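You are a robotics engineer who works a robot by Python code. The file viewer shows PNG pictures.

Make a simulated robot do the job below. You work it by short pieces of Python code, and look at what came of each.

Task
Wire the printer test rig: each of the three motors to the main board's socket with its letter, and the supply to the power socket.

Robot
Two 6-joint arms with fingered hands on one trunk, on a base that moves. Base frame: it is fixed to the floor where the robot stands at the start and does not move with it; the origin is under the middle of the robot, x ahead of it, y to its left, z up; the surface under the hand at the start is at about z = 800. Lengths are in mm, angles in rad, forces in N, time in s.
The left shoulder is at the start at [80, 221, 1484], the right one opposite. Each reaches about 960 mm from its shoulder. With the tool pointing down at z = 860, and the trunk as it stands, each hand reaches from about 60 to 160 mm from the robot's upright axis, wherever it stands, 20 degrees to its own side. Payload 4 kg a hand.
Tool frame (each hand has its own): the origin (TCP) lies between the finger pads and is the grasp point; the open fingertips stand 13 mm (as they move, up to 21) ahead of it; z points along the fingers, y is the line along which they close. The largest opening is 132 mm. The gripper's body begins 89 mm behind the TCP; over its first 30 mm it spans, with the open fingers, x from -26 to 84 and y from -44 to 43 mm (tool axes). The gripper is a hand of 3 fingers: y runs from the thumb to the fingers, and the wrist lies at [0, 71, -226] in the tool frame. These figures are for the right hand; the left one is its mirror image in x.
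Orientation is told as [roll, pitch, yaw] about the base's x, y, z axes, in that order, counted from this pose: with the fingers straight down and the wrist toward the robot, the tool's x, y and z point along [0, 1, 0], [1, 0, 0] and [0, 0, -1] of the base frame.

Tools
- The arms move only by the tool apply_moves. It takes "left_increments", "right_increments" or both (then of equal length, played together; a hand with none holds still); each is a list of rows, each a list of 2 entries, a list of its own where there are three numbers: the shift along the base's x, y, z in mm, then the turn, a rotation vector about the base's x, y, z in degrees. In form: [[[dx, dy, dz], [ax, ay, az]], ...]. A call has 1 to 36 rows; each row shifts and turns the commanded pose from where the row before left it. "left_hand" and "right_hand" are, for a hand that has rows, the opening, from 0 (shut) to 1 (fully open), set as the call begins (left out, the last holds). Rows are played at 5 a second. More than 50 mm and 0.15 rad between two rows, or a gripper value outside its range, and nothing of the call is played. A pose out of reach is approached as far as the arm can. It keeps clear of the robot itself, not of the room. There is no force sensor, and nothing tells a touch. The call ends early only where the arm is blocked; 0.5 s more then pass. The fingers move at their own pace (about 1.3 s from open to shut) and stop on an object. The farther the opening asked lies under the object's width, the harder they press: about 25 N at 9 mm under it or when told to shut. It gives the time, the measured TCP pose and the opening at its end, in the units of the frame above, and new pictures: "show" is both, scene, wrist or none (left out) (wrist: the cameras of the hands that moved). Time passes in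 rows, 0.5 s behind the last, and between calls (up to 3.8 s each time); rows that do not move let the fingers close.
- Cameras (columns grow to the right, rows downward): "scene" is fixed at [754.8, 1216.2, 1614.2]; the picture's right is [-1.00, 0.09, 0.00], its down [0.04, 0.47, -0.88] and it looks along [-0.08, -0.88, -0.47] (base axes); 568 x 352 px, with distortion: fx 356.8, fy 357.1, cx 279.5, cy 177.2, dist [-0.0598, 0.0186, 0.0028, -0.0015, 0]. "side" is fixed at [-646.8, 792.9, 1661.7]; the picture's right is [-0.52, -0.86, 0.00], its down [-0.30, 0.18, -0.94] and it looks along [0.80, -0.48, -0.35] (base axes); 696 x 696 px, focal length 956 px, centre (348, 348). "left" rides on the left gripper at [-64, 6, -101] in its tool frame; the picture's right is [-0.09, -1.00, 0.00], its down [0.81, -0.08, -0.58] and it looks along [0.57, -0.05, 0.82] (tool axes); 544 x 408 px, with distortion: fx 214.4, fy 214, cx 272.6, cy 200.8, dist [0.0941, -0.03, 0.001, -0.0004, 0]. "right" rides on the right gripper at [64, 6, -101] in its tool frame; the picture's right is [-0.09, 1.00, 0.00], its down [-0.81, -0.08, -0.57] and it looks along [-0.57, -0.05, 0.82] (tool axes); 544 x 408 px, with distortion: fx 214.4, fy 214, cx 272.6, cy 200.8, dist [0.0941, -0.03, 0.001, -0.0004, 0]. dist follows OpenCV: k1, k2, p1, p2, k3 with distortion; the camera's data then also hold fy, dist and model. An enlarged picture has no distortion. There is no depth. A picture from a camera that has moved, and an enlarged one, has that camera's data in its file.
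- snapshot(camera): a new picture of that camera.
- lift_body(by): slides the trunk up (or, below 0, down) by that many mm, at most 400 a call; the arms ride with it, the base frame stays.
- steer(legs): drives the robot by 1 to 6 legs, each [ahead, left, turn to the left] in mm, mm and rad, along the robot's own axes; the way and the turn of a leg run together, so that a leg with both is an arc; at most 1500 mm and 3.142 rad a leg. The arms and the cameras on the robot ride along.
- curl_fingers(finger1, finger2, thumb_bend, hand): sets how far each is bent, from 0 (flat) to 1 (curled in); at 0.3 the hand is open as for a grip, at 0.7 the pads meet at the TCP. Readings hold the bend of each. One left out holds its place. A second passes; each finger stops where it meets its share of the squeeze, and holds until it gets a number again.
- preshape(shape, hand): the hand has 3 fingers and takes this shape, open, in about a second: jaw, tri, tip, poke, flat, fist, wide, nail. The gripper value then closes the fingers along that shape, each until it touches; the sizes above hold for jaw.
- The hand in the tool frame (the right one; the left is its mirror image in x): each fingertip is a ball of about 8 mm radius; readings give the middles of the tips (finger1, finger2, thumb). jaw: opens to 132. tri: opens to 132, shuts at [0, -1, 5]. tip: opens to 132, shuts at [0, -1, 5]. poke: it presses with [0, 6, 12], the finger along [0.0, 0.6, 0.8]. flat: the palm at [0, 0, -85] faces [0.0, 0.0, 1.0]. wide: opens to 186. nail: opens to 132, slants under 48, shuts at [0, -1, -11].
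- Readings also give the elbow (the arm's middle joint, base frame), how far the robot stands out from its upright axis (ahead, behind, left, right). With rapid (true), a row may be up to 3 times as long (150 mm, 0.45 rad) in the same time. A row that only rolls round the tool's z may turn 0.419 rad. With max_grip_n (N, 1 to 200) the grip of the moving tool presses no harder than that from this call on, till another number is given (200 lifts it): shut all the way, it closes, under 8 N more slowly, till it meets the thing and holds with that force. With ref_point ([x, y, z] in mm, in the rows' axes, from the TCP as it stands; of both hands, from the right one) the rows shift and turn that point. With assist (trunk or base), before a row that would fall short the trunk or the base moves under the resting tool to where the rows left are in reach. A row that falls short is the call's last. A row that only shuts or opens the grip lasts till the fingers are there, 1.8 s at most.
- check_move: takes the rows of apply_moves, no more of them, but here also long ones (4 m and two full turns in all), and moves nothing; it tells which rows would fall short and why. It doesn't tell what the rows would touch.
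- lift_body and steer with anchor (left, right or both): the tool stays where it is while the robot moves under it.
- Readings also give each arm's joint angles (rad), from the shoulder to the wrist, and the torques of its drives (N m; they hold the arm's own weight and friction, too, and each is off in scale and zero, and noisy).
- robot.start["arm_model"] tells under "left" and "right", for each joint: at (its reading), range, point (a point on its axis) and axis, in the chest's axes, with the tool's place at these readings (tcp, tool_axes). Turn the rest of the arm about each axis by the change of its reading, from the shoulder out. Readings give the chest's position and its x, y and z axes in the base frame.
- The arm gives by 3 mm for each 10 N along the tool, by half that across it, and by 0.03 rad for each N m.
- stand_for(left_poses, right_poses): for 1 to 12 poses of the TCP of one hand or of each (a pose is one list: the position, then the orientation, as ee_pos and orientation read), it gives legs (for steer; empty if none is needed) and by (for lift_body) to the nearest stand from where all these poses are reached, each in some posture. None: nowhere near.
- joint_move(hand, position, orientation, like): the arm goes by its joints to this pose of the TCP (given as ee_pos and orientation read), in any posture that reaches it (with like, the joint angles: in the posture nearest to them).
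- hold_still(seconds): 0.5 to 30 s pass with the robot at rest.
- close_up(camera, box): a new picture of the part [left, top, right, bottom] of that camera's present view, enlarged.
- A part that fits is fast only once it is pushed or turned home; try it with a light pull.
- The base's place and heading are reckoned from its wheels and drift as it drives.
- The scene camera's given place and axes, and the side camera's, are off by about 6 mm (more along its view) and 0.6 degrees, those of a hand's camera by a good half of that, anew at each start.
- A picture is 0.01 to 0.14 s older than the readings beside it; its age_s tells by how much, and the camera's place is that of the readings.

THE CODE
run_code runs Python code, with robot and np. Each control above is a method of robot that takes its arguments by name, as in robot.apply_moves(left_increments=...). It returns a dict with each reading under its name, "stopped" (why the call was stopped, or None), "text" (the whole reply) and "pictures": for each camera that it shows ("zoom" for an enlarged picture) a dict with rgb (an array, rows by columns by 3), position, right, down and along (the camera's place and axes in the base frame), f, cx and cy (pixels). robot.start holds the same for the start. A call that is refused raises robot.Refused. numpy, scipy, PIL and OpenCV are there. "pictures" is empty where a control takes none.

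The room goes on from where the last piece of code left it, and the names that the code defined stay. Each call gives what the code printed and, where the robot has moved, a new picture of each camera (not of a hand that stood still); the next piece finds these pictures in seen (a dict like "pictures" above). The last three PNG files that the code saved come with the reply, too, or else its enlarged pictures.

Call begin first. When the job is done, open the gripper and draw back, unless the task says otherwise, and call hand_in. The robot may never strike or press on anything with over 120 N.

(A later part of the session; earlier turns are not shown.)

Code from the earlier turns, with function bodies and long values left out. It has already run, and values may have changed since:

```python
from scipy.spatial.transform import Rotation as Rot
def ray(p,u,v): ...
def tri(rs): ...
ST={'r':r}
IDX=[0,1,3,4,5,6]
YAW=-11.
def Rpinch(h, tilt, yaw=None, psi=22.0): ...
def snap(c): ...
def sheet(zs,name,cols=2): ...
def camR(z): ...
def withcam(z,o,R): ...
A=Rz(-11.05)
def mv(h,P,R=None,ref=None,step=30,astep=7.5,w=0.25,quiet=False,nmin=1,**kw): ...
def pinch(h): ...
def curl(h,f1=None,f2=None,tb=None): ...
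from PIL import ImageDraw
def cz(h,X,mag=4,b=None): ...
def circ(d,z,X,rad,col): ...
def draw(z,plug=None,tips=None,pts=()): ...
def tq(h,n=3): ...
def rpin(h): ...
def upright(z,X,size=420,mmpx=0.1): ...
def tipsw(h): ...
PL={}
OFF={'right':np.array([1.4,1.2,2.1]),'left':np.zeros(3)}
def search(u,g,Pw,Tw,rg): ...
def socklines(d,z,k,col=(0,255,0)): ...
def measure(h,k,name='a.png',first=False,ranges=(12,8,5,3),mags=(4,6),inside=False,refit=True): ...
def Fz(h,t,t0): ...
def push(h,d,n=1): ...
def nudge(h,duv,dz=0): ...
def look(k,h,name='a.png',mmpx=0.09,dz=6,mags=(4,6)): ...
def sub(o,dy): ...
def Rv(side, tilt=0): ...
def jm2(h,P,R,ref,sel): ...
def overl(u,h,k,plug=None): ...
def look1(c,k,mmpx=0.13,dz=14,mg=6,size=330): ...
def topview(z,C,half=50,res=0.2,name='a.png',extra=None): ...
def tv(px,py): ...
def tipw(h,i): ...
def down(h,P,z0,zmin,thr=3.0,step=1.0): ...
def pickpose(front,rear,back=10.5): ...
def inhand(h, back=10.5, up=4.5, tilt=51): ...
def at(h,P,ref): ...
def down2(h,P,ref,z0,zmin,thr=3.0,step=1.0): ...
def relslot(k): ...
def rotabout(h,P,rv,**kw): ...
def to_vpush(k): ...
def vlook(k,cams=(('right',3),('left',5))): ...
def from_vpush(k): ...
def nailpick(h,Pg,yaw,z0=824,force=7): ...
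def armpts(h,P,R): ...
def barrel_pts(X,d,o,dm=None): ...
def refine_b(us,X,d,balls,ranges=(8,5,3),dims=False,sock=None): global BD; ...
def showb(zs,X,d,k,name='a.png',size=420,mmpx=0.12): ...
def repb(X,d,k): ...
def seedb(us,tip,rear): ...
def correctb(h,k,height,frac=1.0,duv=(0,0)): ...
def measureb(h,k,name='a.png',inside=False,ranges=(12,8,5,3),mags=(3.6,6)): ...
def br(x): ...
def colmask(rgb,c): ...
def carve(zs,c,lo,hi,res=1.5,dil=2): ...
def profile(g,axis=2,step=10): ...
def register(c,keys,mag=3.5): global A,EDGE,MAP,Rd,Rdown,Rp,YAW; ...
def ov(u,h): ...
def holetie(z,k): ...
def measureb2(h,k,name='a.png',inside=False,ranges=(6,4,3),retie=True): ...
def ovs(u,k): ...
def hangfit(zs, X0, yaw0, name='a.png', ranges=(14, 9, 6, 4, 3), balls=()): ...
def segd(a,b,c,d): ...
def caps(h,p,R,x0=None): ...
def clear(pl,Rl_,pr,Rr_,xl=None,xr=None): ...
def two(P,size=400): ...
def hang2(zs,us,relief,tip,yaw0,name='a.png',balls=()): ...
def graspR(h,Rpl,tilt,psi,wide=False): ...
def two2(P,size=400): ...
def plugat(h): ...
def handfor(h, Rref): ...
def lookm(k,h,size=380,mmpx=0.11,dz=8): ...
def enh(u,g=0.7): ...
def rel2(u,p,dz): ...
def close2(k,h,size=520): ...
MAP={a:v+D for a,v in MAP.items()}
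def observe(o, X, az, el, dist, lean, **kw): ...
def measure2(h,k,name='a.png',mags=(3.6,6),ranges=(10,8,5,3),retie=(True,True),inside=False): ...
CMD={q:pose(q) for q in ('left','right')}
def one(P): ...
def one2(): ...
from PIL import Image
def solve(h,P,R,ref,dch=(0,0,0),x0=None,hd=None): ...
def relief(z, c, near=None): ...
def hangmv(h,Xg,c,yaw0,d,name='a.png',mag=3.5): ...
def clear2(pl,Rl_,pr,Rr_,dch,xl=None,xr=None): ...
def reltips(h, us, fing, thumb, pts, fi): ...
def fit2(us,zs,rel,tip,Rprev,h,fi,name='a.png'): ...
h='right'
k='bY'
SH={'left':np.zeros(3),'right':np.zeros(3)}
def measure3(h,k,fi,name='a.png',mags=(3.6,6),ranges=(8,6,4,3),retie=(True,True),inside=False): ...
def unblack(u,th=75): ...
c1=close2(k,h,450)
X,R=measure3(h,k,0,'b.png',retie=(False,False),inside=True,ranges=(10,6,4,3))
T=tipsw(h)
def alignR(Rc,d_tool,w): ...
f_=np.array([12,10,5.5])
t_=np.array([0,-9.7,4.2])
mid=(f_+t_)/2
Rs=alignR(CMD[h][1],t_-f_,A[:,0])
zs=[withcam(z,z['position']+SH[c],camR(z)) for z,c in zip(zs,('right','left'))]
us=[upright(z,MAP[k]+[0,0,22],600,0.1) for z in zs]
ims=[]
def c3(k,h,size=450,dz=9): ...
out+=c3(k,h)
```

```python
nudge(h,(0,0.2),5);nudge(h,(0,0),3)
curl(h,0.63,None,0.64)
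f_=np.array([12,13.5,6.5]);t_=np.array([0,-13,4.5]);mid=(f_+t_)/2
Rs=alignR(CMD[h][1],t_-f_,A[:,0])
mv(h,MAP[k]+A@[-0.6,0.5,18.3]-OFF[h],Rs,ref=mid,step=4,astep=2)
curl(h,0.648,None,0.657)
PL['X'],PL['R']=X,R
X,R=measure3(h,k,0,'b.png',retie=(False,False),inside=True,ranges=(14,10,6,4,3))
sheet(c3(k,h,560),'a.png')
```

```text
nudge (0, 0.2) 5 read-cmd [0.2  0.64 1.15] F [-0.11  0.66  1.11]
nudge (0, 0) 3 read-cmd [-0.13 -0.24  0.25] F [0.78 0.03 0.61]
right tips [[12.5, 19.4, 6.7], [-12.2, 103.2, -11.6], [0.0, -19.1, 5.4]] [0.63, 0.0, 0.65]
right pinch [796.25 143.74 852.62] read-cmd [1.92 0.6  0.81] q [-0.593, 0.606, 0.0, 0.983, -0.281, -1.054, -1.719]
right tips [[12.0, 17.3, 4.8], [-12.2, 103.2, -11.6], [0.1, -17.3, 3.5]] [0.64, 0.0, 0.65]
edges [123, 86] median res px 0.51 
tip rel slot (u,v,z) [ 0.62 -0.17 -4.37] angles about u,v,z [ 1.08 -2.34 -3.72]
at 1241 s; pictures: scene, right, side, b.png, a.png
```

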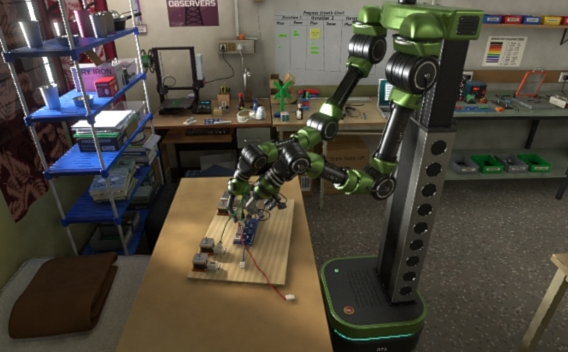

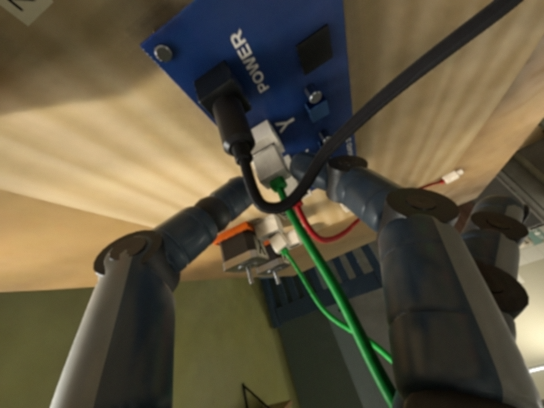

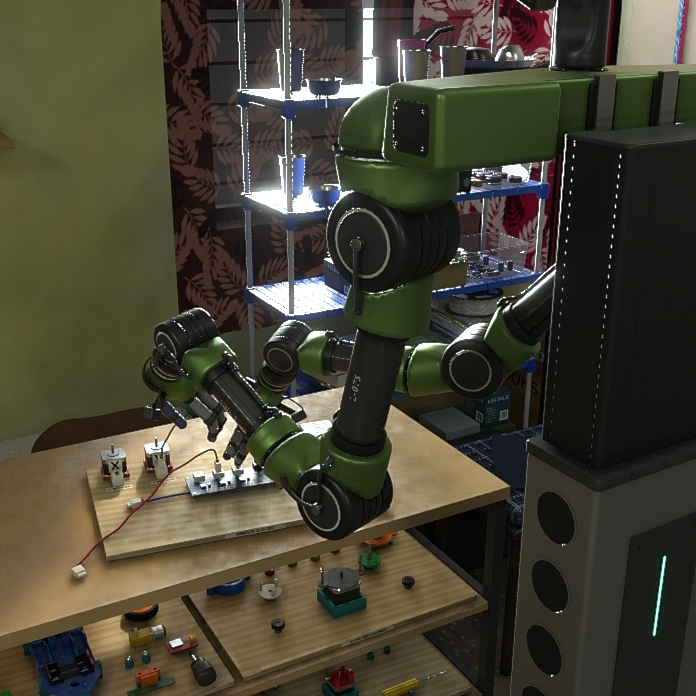

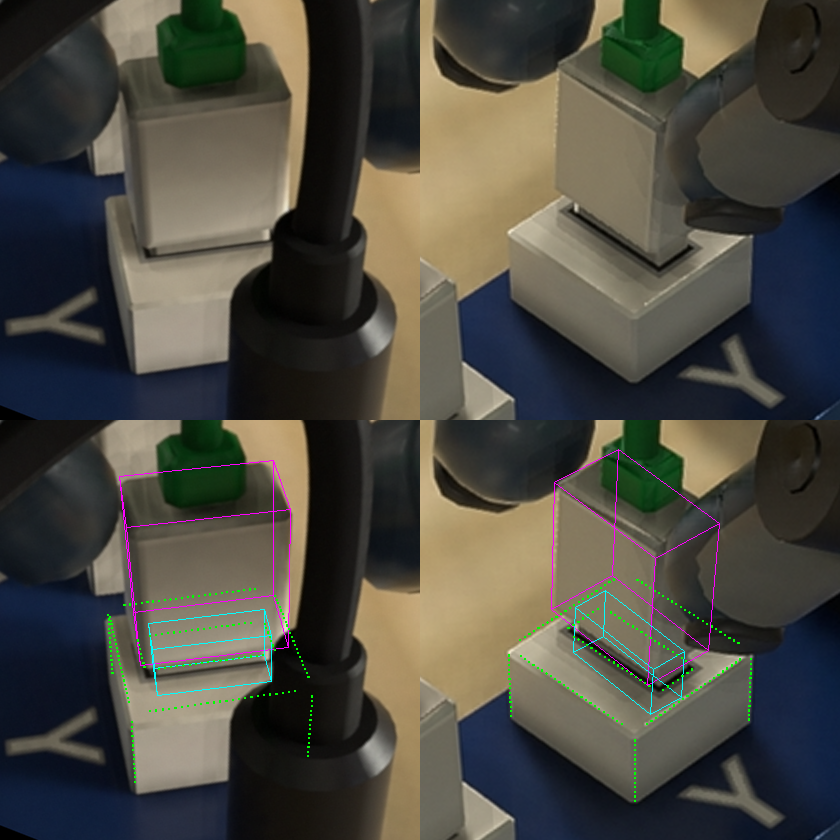

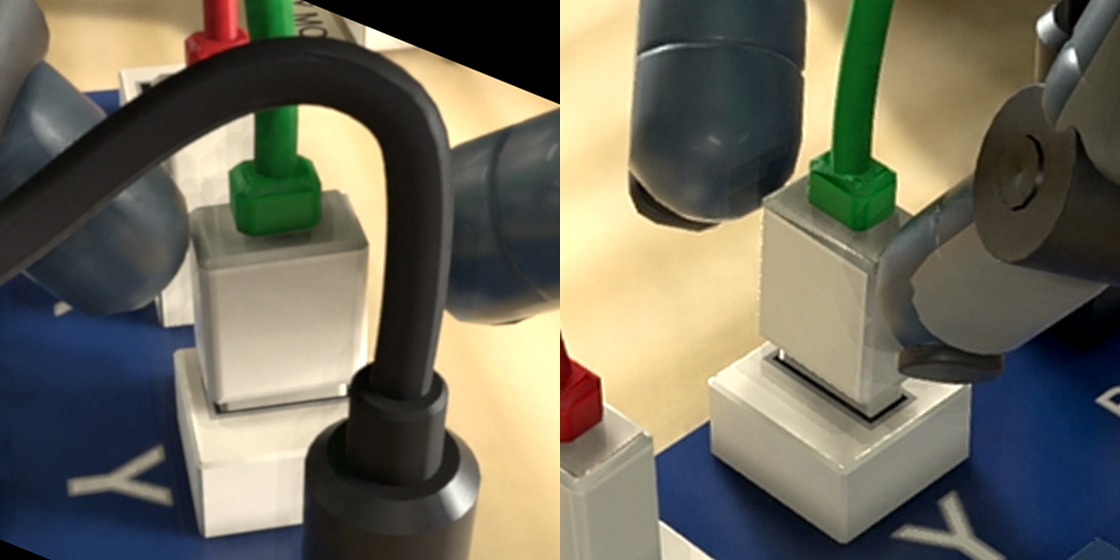

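```python
def c3u(k,h,size=560,dz=9):
    o='left' if h=='right' else 'right';out=[]
    for c,mg in ((h,3.6),(o,6)):
        z=cz(c,MAP[k]+[0,0,dz],mg);z=withcam(z,z['position']+SH[c],camR(z));out.append(upright(z,MAP[k]+[0,0,dz+4],size,0.1))
    return out
us=c3u(k,h)
def t2(us,a,b):
    W=us[0]['rgb'].shape[1];P,e=tri([ray(us[0],*a),ray(us[1],b[0]-W,b[1])]);return A.T@(P-MAP[k]),e
print('finger',t2(us,(105,232),(958,275)));print('thumb',t2(us,(475,240),(718,135)));print('relief',t2(us,(275,200),(853,192)))
print([A.T@(t+OFF[h]-MAP[k]) for t in tipsw(h)])
```

```text
finger (array([-16.06,  -0.69,  21.73]), [0.82, 0.82])
thumb (array([19.73, -3.14, 18.06]), [1.05, 1.05])
relief (array([-0.59, -1.47, 23.39]), [0.18, 0.18])
[array([-18.08,   1.11,  20.98]), array([-85.01,  39.88,  68.43]), array([18.35, -1.24, 18.17])]
at 1241 s; pictures: 2373_zoom.png, 2375_zoom.png
```

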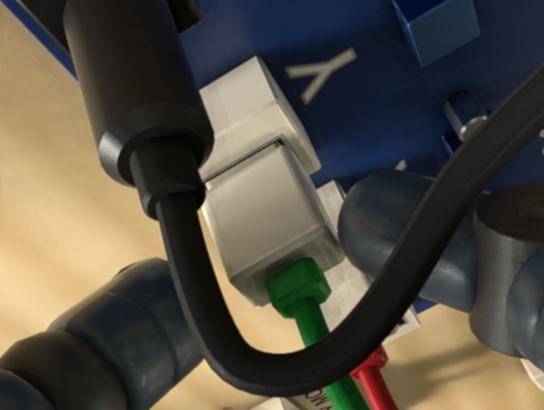

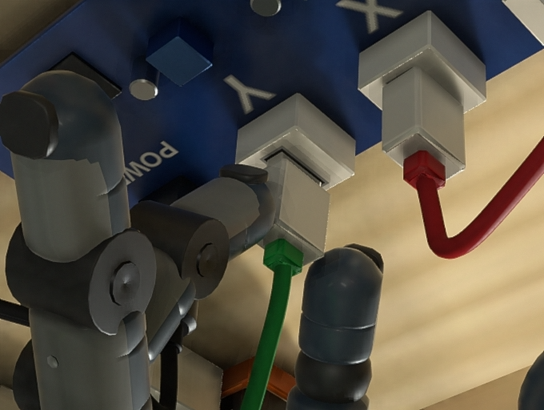

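```python
PL['t0']=tq(h,2)
nudge(h,(-1.6,1.2),-2.0)
curl(h,0.664,None,0.672);out=c3(k,h)
curl(h,0.712,None,0.716);out+=c3(k,h)
nudge(h,(0,0),-2);nudge(h,(0,-0.2),-1.5);out+=c3(k,h)
sheet(out,'a.png',2)
```

```text
nudge (-1.6, 1.2) -2.0 read-cmd [ 0.2  -0.08  0.2 ] F [-0.16 -0.88  1.41]
right tips [[11.6, 13.8, 5.2], [-12.2, 103.2, -11.6], [-0.2, -14.3, 5.4]] [0.66, 0.0, 0.68]
right tips [[11.1, 20.0, 9.2], [-12.2, 103.2, -11.6], [-1.0, -5.4, 4.4]] [0.62, 0.0, 0.7]
nudge (0, 0) -2 read-cmd [ 0.45 -0.17  0.2 ] F [ 3.83 -0.64 -0.65]
nudge (0, -0.2) -1.5 read-cmd [0.76 0.01 1.59] F [4.79 0.32 3.34]
at 1247 s; pictures: scene, right, side, a.png
```

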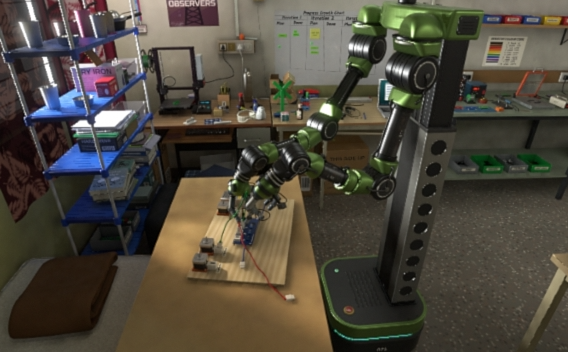

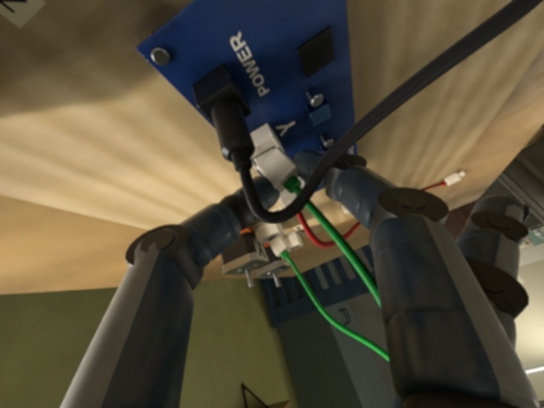

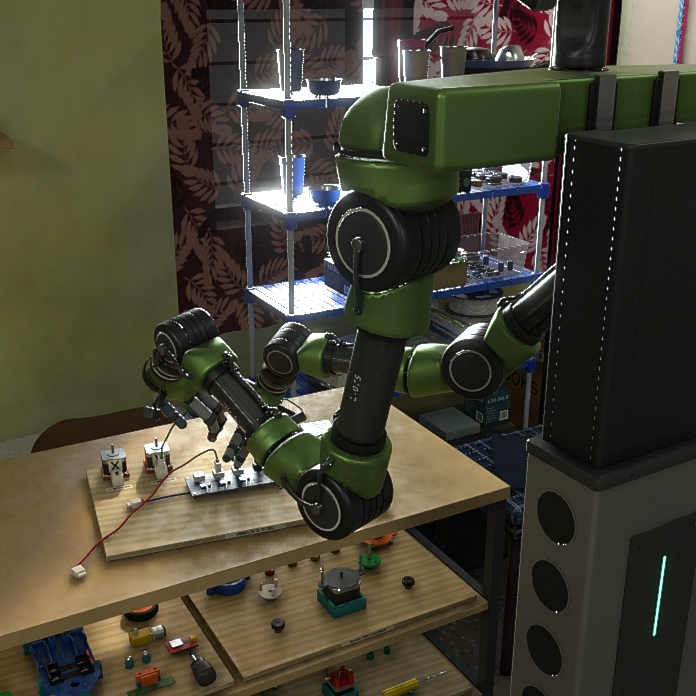

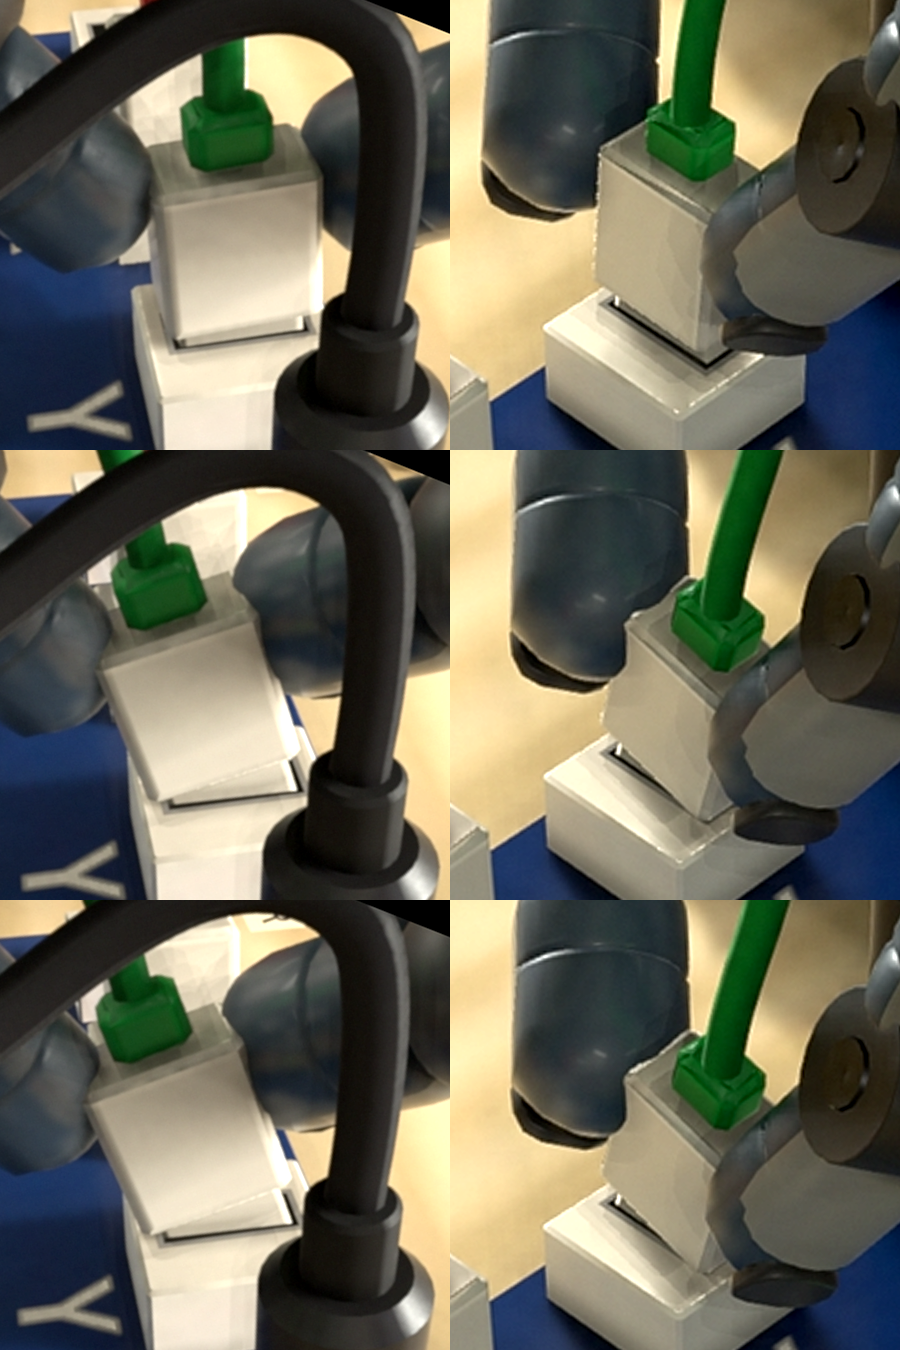

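```python
us=c3u(k,h,450)
rl,e=t2(us,(146,1018-900),(719,1078-900));print(rl,e)
for i in range(3): nudge(h,(-rl[0]/3*0.9,-rl[1]/3*0.9),0.2)
sheet(c3(k,h,560),'a.png');print(ST['r']['right_fingertips'])
```

```text
[-7.51  2.   24.63] [0.43, 0.43]
nudge (np.float64(2.2521959146247728), np.float64(-0.6010671499360717)) 0.2 read-cmd [-0.24 -0.66  0.6 ] F [ 1.33 -0.75  3.1 ]
nudge (np.float64(2.2521959146247728), np.float64(-0.6010671499360717)) 0.2 read-cmd [-0.74  0.37  1.3 ] F [-1.95 -0.67  2.37]
nudge (np.float64(2.2521959146247728), np.float64(-0.6010671499360717)) 0.2 read-cmd [-2.6   0.45 -0.49] F [-3.64  0.05  2.26]
[[12.9, 21.8, 9.8], [-12.2, 103.2, -11.6], [-0.5, -1.8, 1.9]]
at 1249 s; pictures: scene, side, a.png
```

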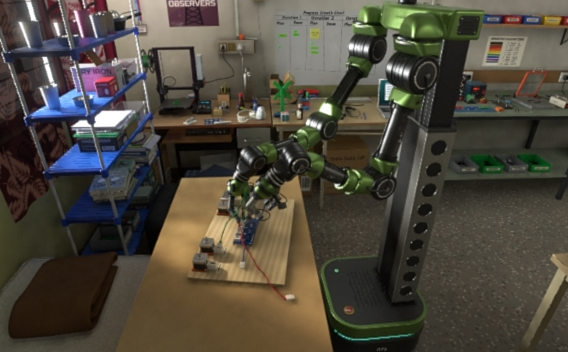

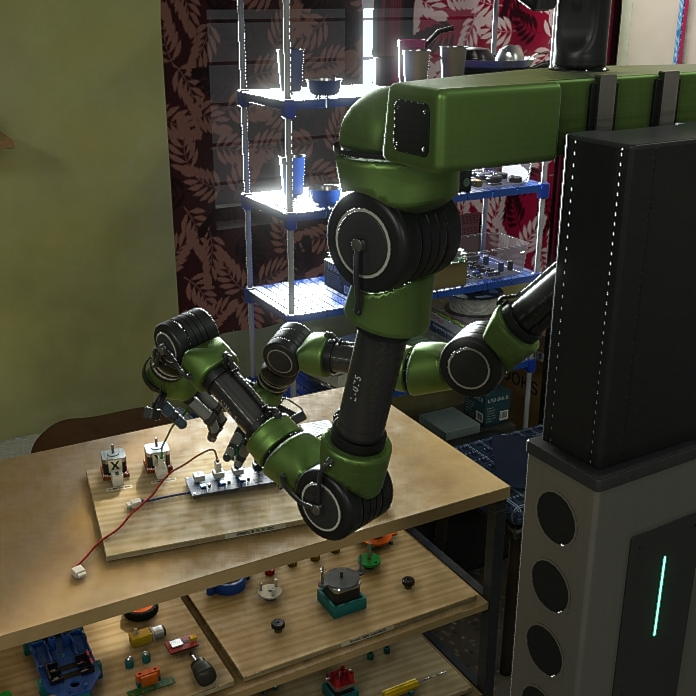

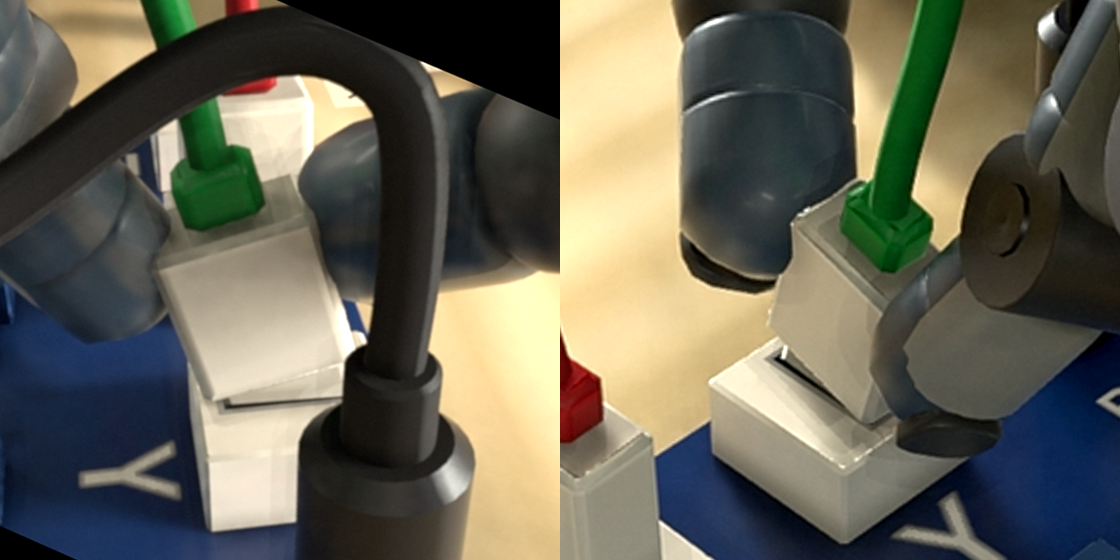

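```python
def rotw(h,Pw,rv_uvz,duvz=(0,0,0)):
    p,Rc=CMD[h];Pc_=np.array(Pw)-OFF[h];ref=Rc.T@(Pc_-p)
    mv(h,Pc_+A@np.array(duvz,float),Rot.from_rotvec(A@np.array(rv_uvz,float),degrees=True).as_matrix()@Rc,ref=ref,w=0,quiet=True,astep=2,step=2)
    t=np.array(ST['r'][h+'_joint torques'])[IDX];print('rot',rv_uvz,'read-cmd',A.T@(rpin(h)-pinch(h)),'F',A.T@Fz(h,t,PL['t0']),ST['r'][h+'_fingertips'])
piv=MAP[k]+A@[-7,0,0];out=[]
rotw(h,piv,(0,4,0),(-1.5,0,0));rotw(h,piv,(0,4,0),(-1,0,0));out+=c3(k,h,500)
rotw(h,piv,(0,3,0));out+=c3(k,h,500)
sheet(out,'a.png',2)
```

```text
rot (0, 4, 0) read-cmd [-1.68  0.42  0.59] F [-0.1   1.47  0.86] [[12.9, 21.8, 9.8], [-12.2, 103.2, -11.6], [-0.5, -1.8, 1.9]]
rot (0, 4, 0) read-cmd [-0.66  0.28 -0.12] F [1.29 1.93 0.53] [[12.2, 23.3, 8.5], [-12.2, 103.2, -11.6], [-0.5, -1.8, 1.9]]
rot (0, 3, 0) read-cmd [0.99 0.86 1.44] F [1.55 1.23 0.74] [[12.2, 23.3, 8.5], [-12.2, 103.2, -11.6], [-0.5, -1.8, 1.9]]
at 1252 s; pictures: scene, right, side, a.png
```

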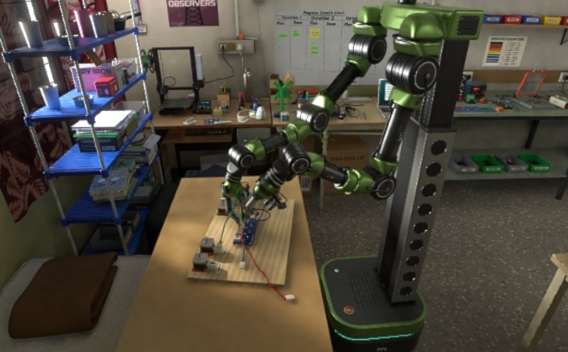

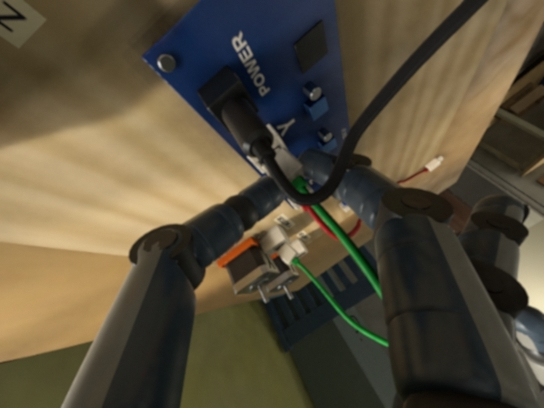

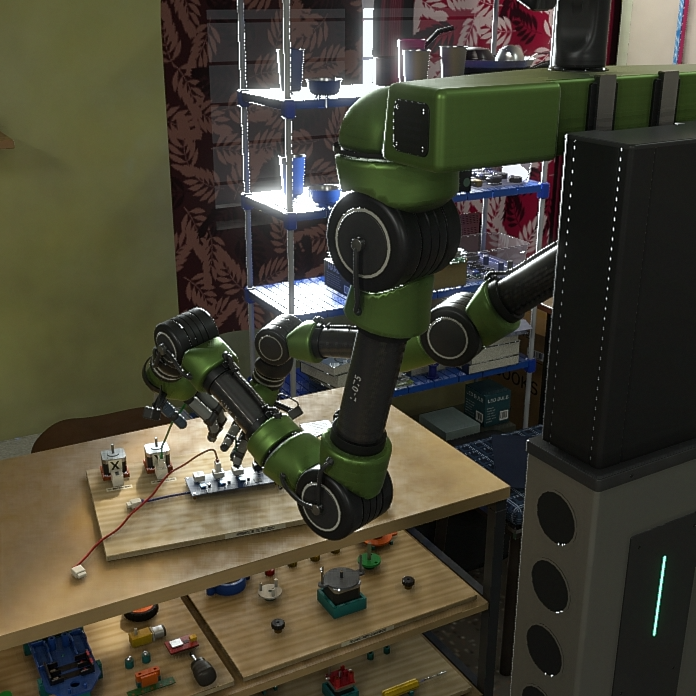

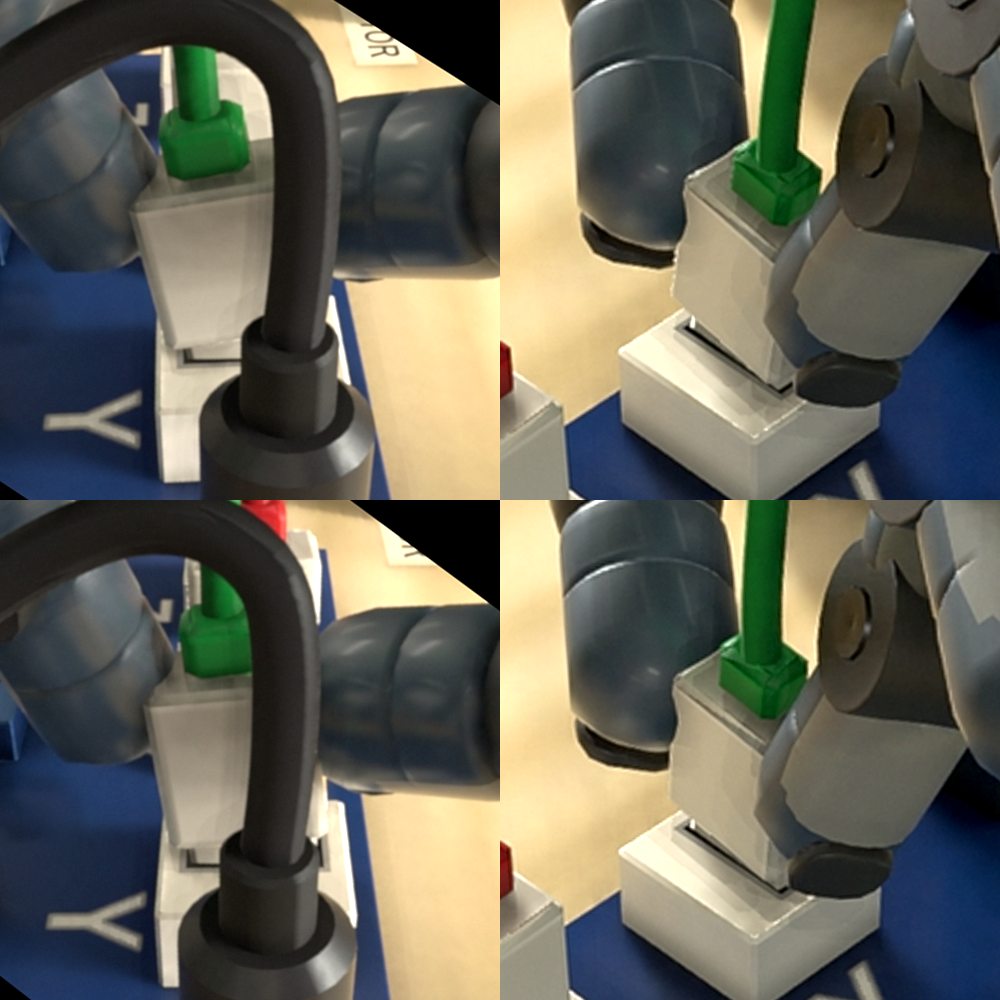

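```python
out=[]
rotw(h,MAP[k],(0,3,0),(0,0,-1.5));nudge(h,(0,-0.2),-1.5);out+=c3(k,h,500)
nudge(h,(0,-0.3),-1.5);nudge(h,(0,-0.3),-1.5);out+=c3(k,h,500)
sheet(out,'a.png',2)
```

```text
rot (0, 3, 0) read-cmd [-0.48  0.58  1.94] F [0.85 2.67 1.82] [[12.2, 23.3, 8.5], [-12.2, 103.2, -11.6], [0.3, -0.9, 1.7]]
nudge (0, -0.2) -1.5 read-cmd [ 2.01 -0.02  2.44] F [0.92 1.3  4.9 ]
nudge (0, -0.3) -1.5 read-cmd [2.47 1.06 3.44] F [1.58 2.57 4.78]
nudge (0, -0.3) -1.5 read-cmd [0.97 0.68 5.24] F [2.16 1.76 6.75]
at 1254 s; pictures: scene, right, side, a.png
```

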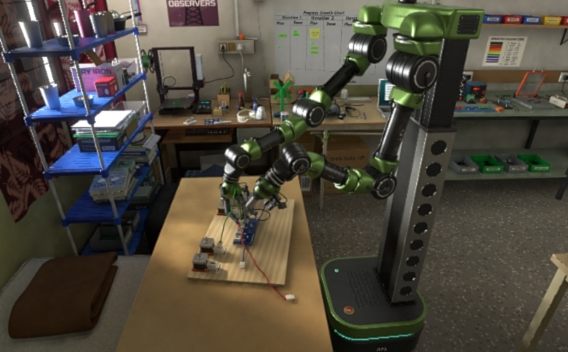

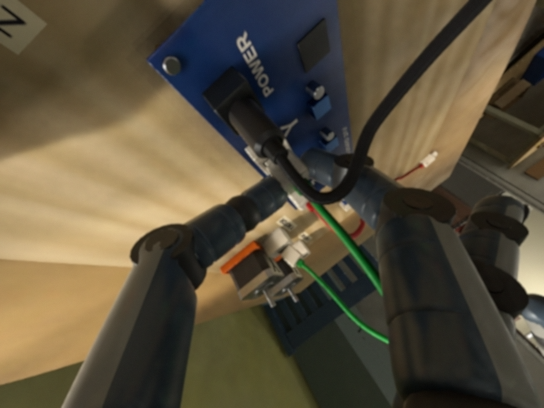

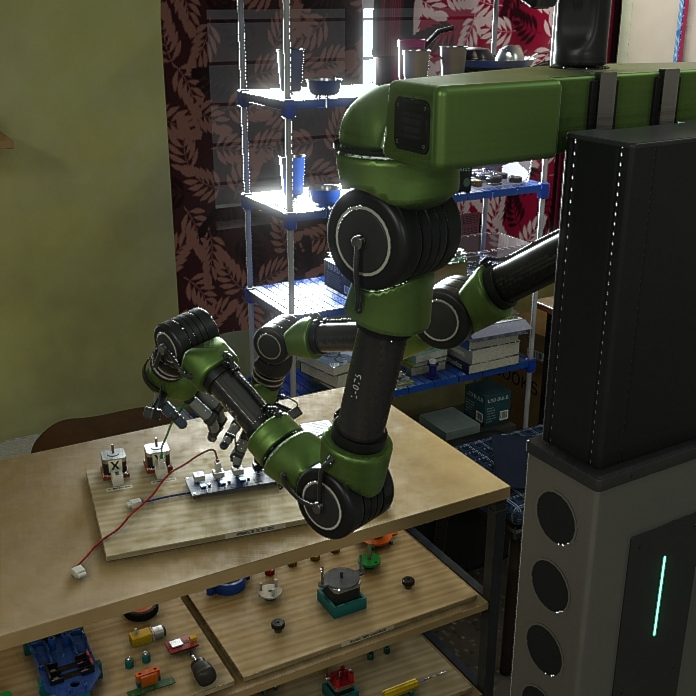

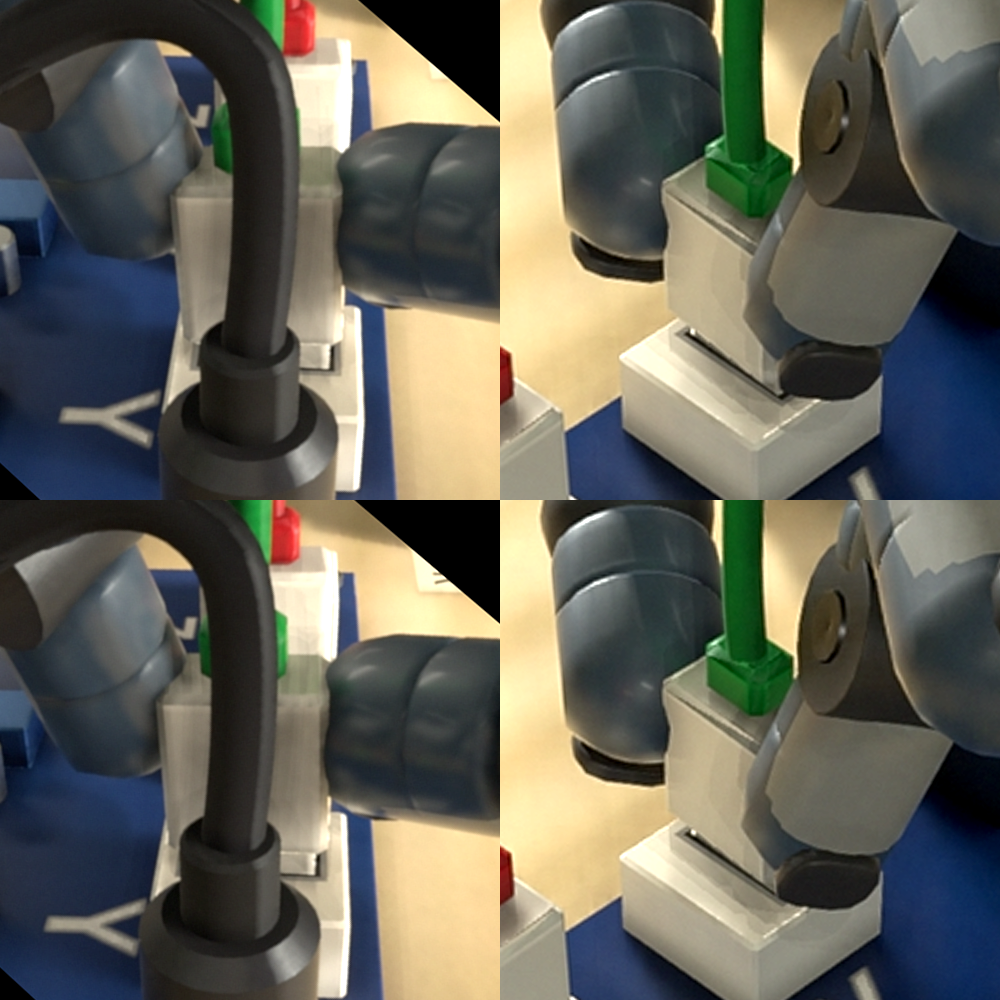

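```python
out=[]
nudge(h,(-0.3,0),-1.5);nudge(h,(-0.3,0),-1.5);out+=c3(k,h,500)
nudge(h,(-0.2,0),-1.5);nudge(h,(-0.2,0),-1.5);out+=c3(k,h,500)
sheet(out,'a.png',2);print(ST['r']['right_fingertips'],ST['r']['right_joint angles'])
```

```text
nudge (-0.3, 0) -1.5 read-cmd [2.2  1.68 3.93] F [1.57 1.31 8.36]
nudge (-0.3, 0) -1.5 read-cmd [2.6  1.7  5.13] F [ 1.35 -0.08  9.83]
nudge (-0.2, 0) -1.5 read-cmd [3.43 0.6  5.93] F [ 4.42  1.14 10.04]
nudge (-0.2, 0) -1.5 read-cmd [2.82 0.03 6.13] F [4.14 1.18 9.32]
[[11.8, 25.1, 8.5], [-12.2, 103.2, -11.6], [0.2, 0.8, 0.6]] [-0.524, 0.85, 0.0, 0.499, -0.077, -0.977, -1.805]
at 1256 s; pictures: scene, right, side, a.png
```

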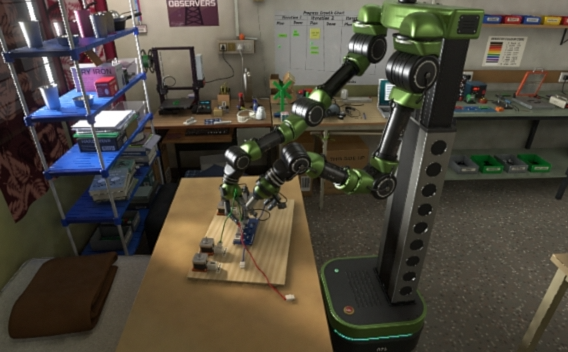

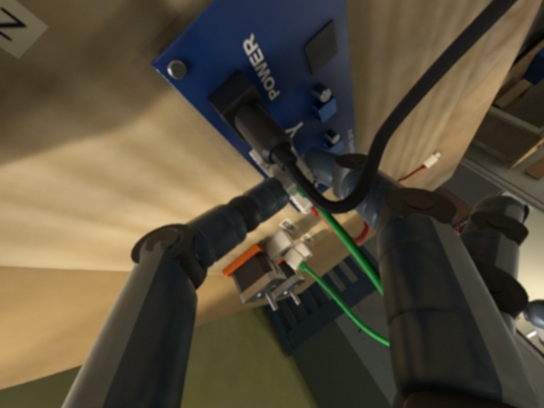

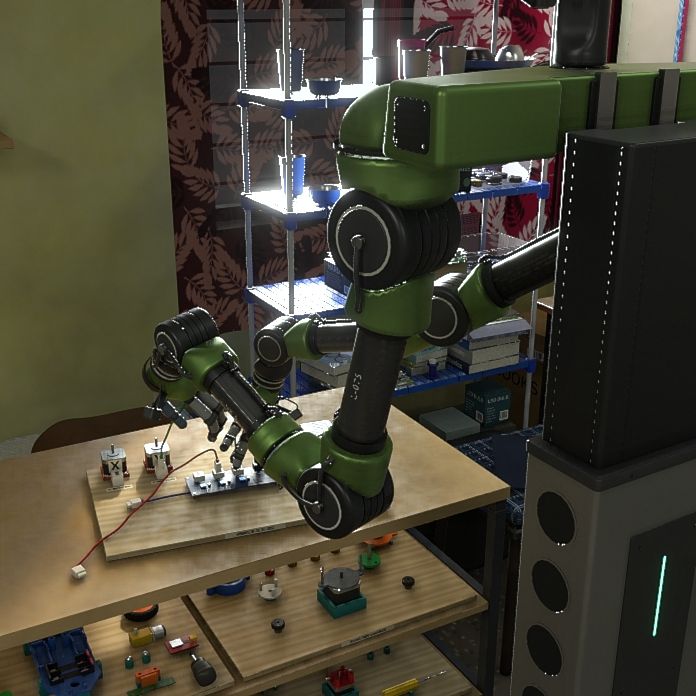

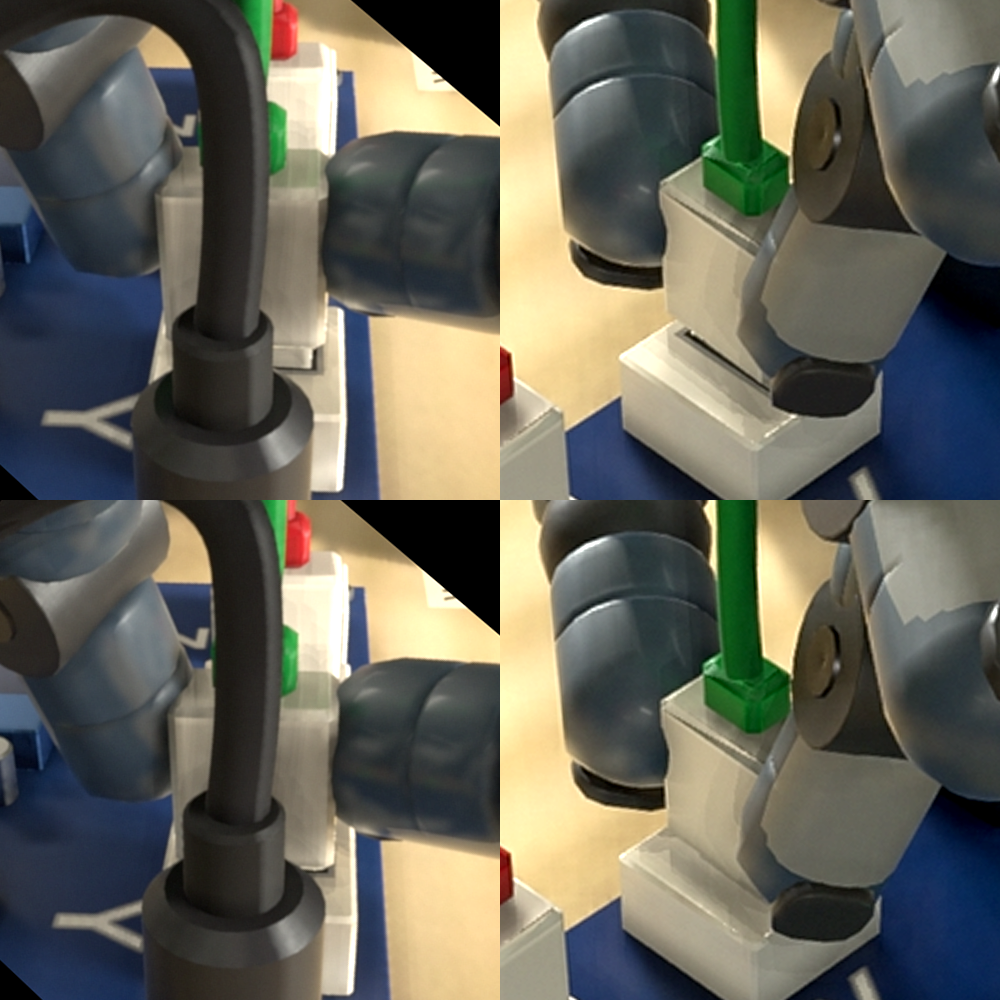

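```python
nudge(h,(0.2,0),-1.5);nudge(h,(0,0),-1.5);out=c3(k,h,500)
nudge(h,(1.0,0.3),4);nudge(h,(0.8,0.3),3.5)
curl(h,0.52,None,0.62);out+=c3(k,h,500)
sheet(out,'a.png',2)
```

```text
nudge (0.2, 0) -1.5 read-cmd [3.58 0.92 4.33] F [3.51 1.28 8.86]
nudge (0, 0) -1.5 read-cmd [3.75 1.06 5.33] F [ 3.7  -0.17 11.18]
nudge (1.0, 0.3) 4 read-cmd [2.62 0.83 1.74] F [3.44 0.39 5.32]
nudge (0.8, 0.3) 3.5 read-cmd [ 0.13 -0.22  0.34] F [ 3.19  0.99 -0.13]
right tips [[11.8, 38.2, 6.5], [-12.2, 103.2, -11.6], [0.0, -21.1, 3.7]] [0.52, 0.0, 0.62]
at 1260 s; pictures: scene, right, side, a.png
```

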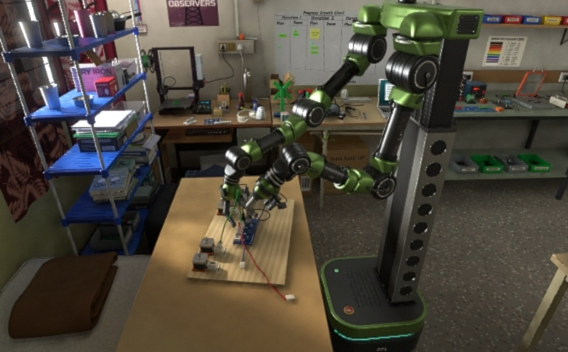

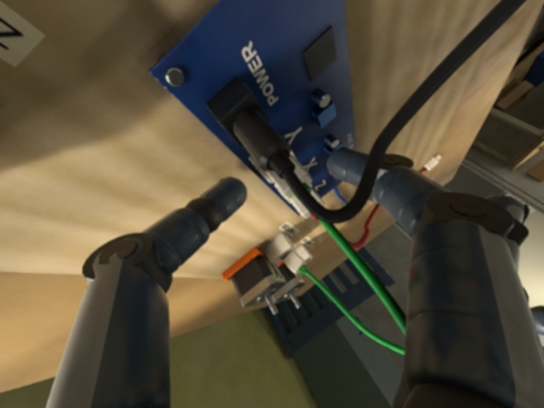

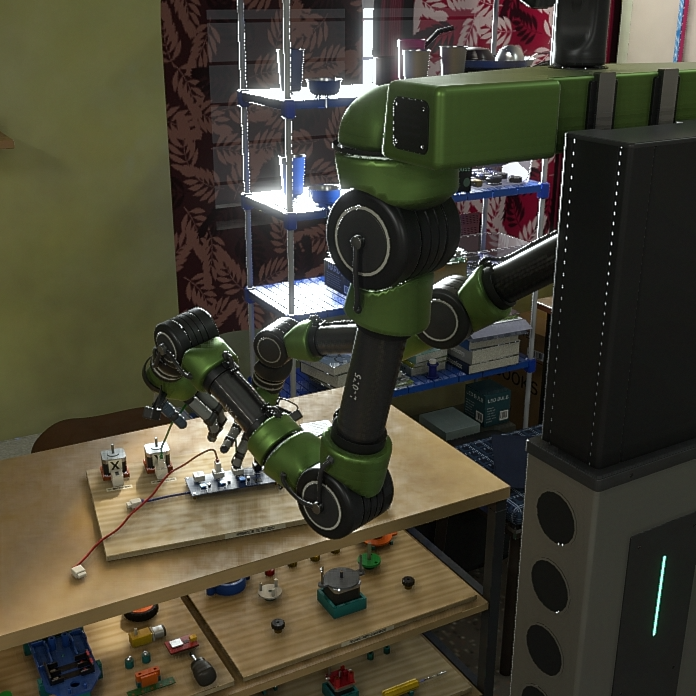

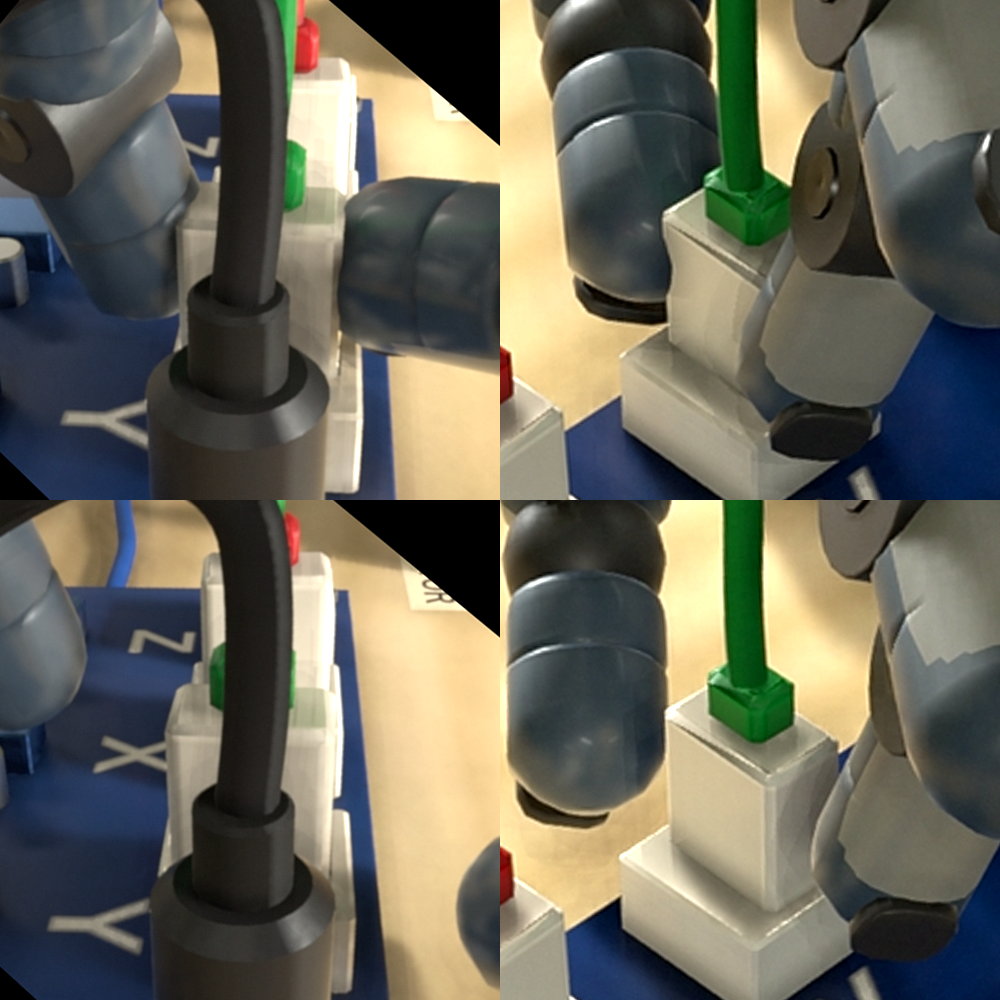

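```python
mv(h,pinch(h)+A@[0,-8,35],step=8,quiet=True)
mv(h,pinch(h)+A@[-10,-45,50],step=12,quiet=True)
mv(h,[740,-10,990],Rpinch('right',-25,YAW,-10),step=20)
out=[]
for kk in ('bY','bX','mY','bP'):
    z=cz('left',MAP[kk]+[0,0,8],6);z=withcam(z,z['position']+SH['left'],camR(z));out.append(enh(upright(z,MAP[kk]+[0,0,8],450,0.09),0.9))
sheet(out,'a.png',2)
sheet([cz('scene',np.array([770,230,880.]),3),cz('side',np.array([770,230,880.]),3)['rgb']],'b.png')
```

```text
right pinch [739.68  -9.73 989.79] read-cmd [-1.27  1.1  -0.86] q [-0.431, 0.302, 0.0, 1.864, -0.187, -1.452, -2.239]
at 1266 s; pictures: scene, right, side, a.png, b.png
```

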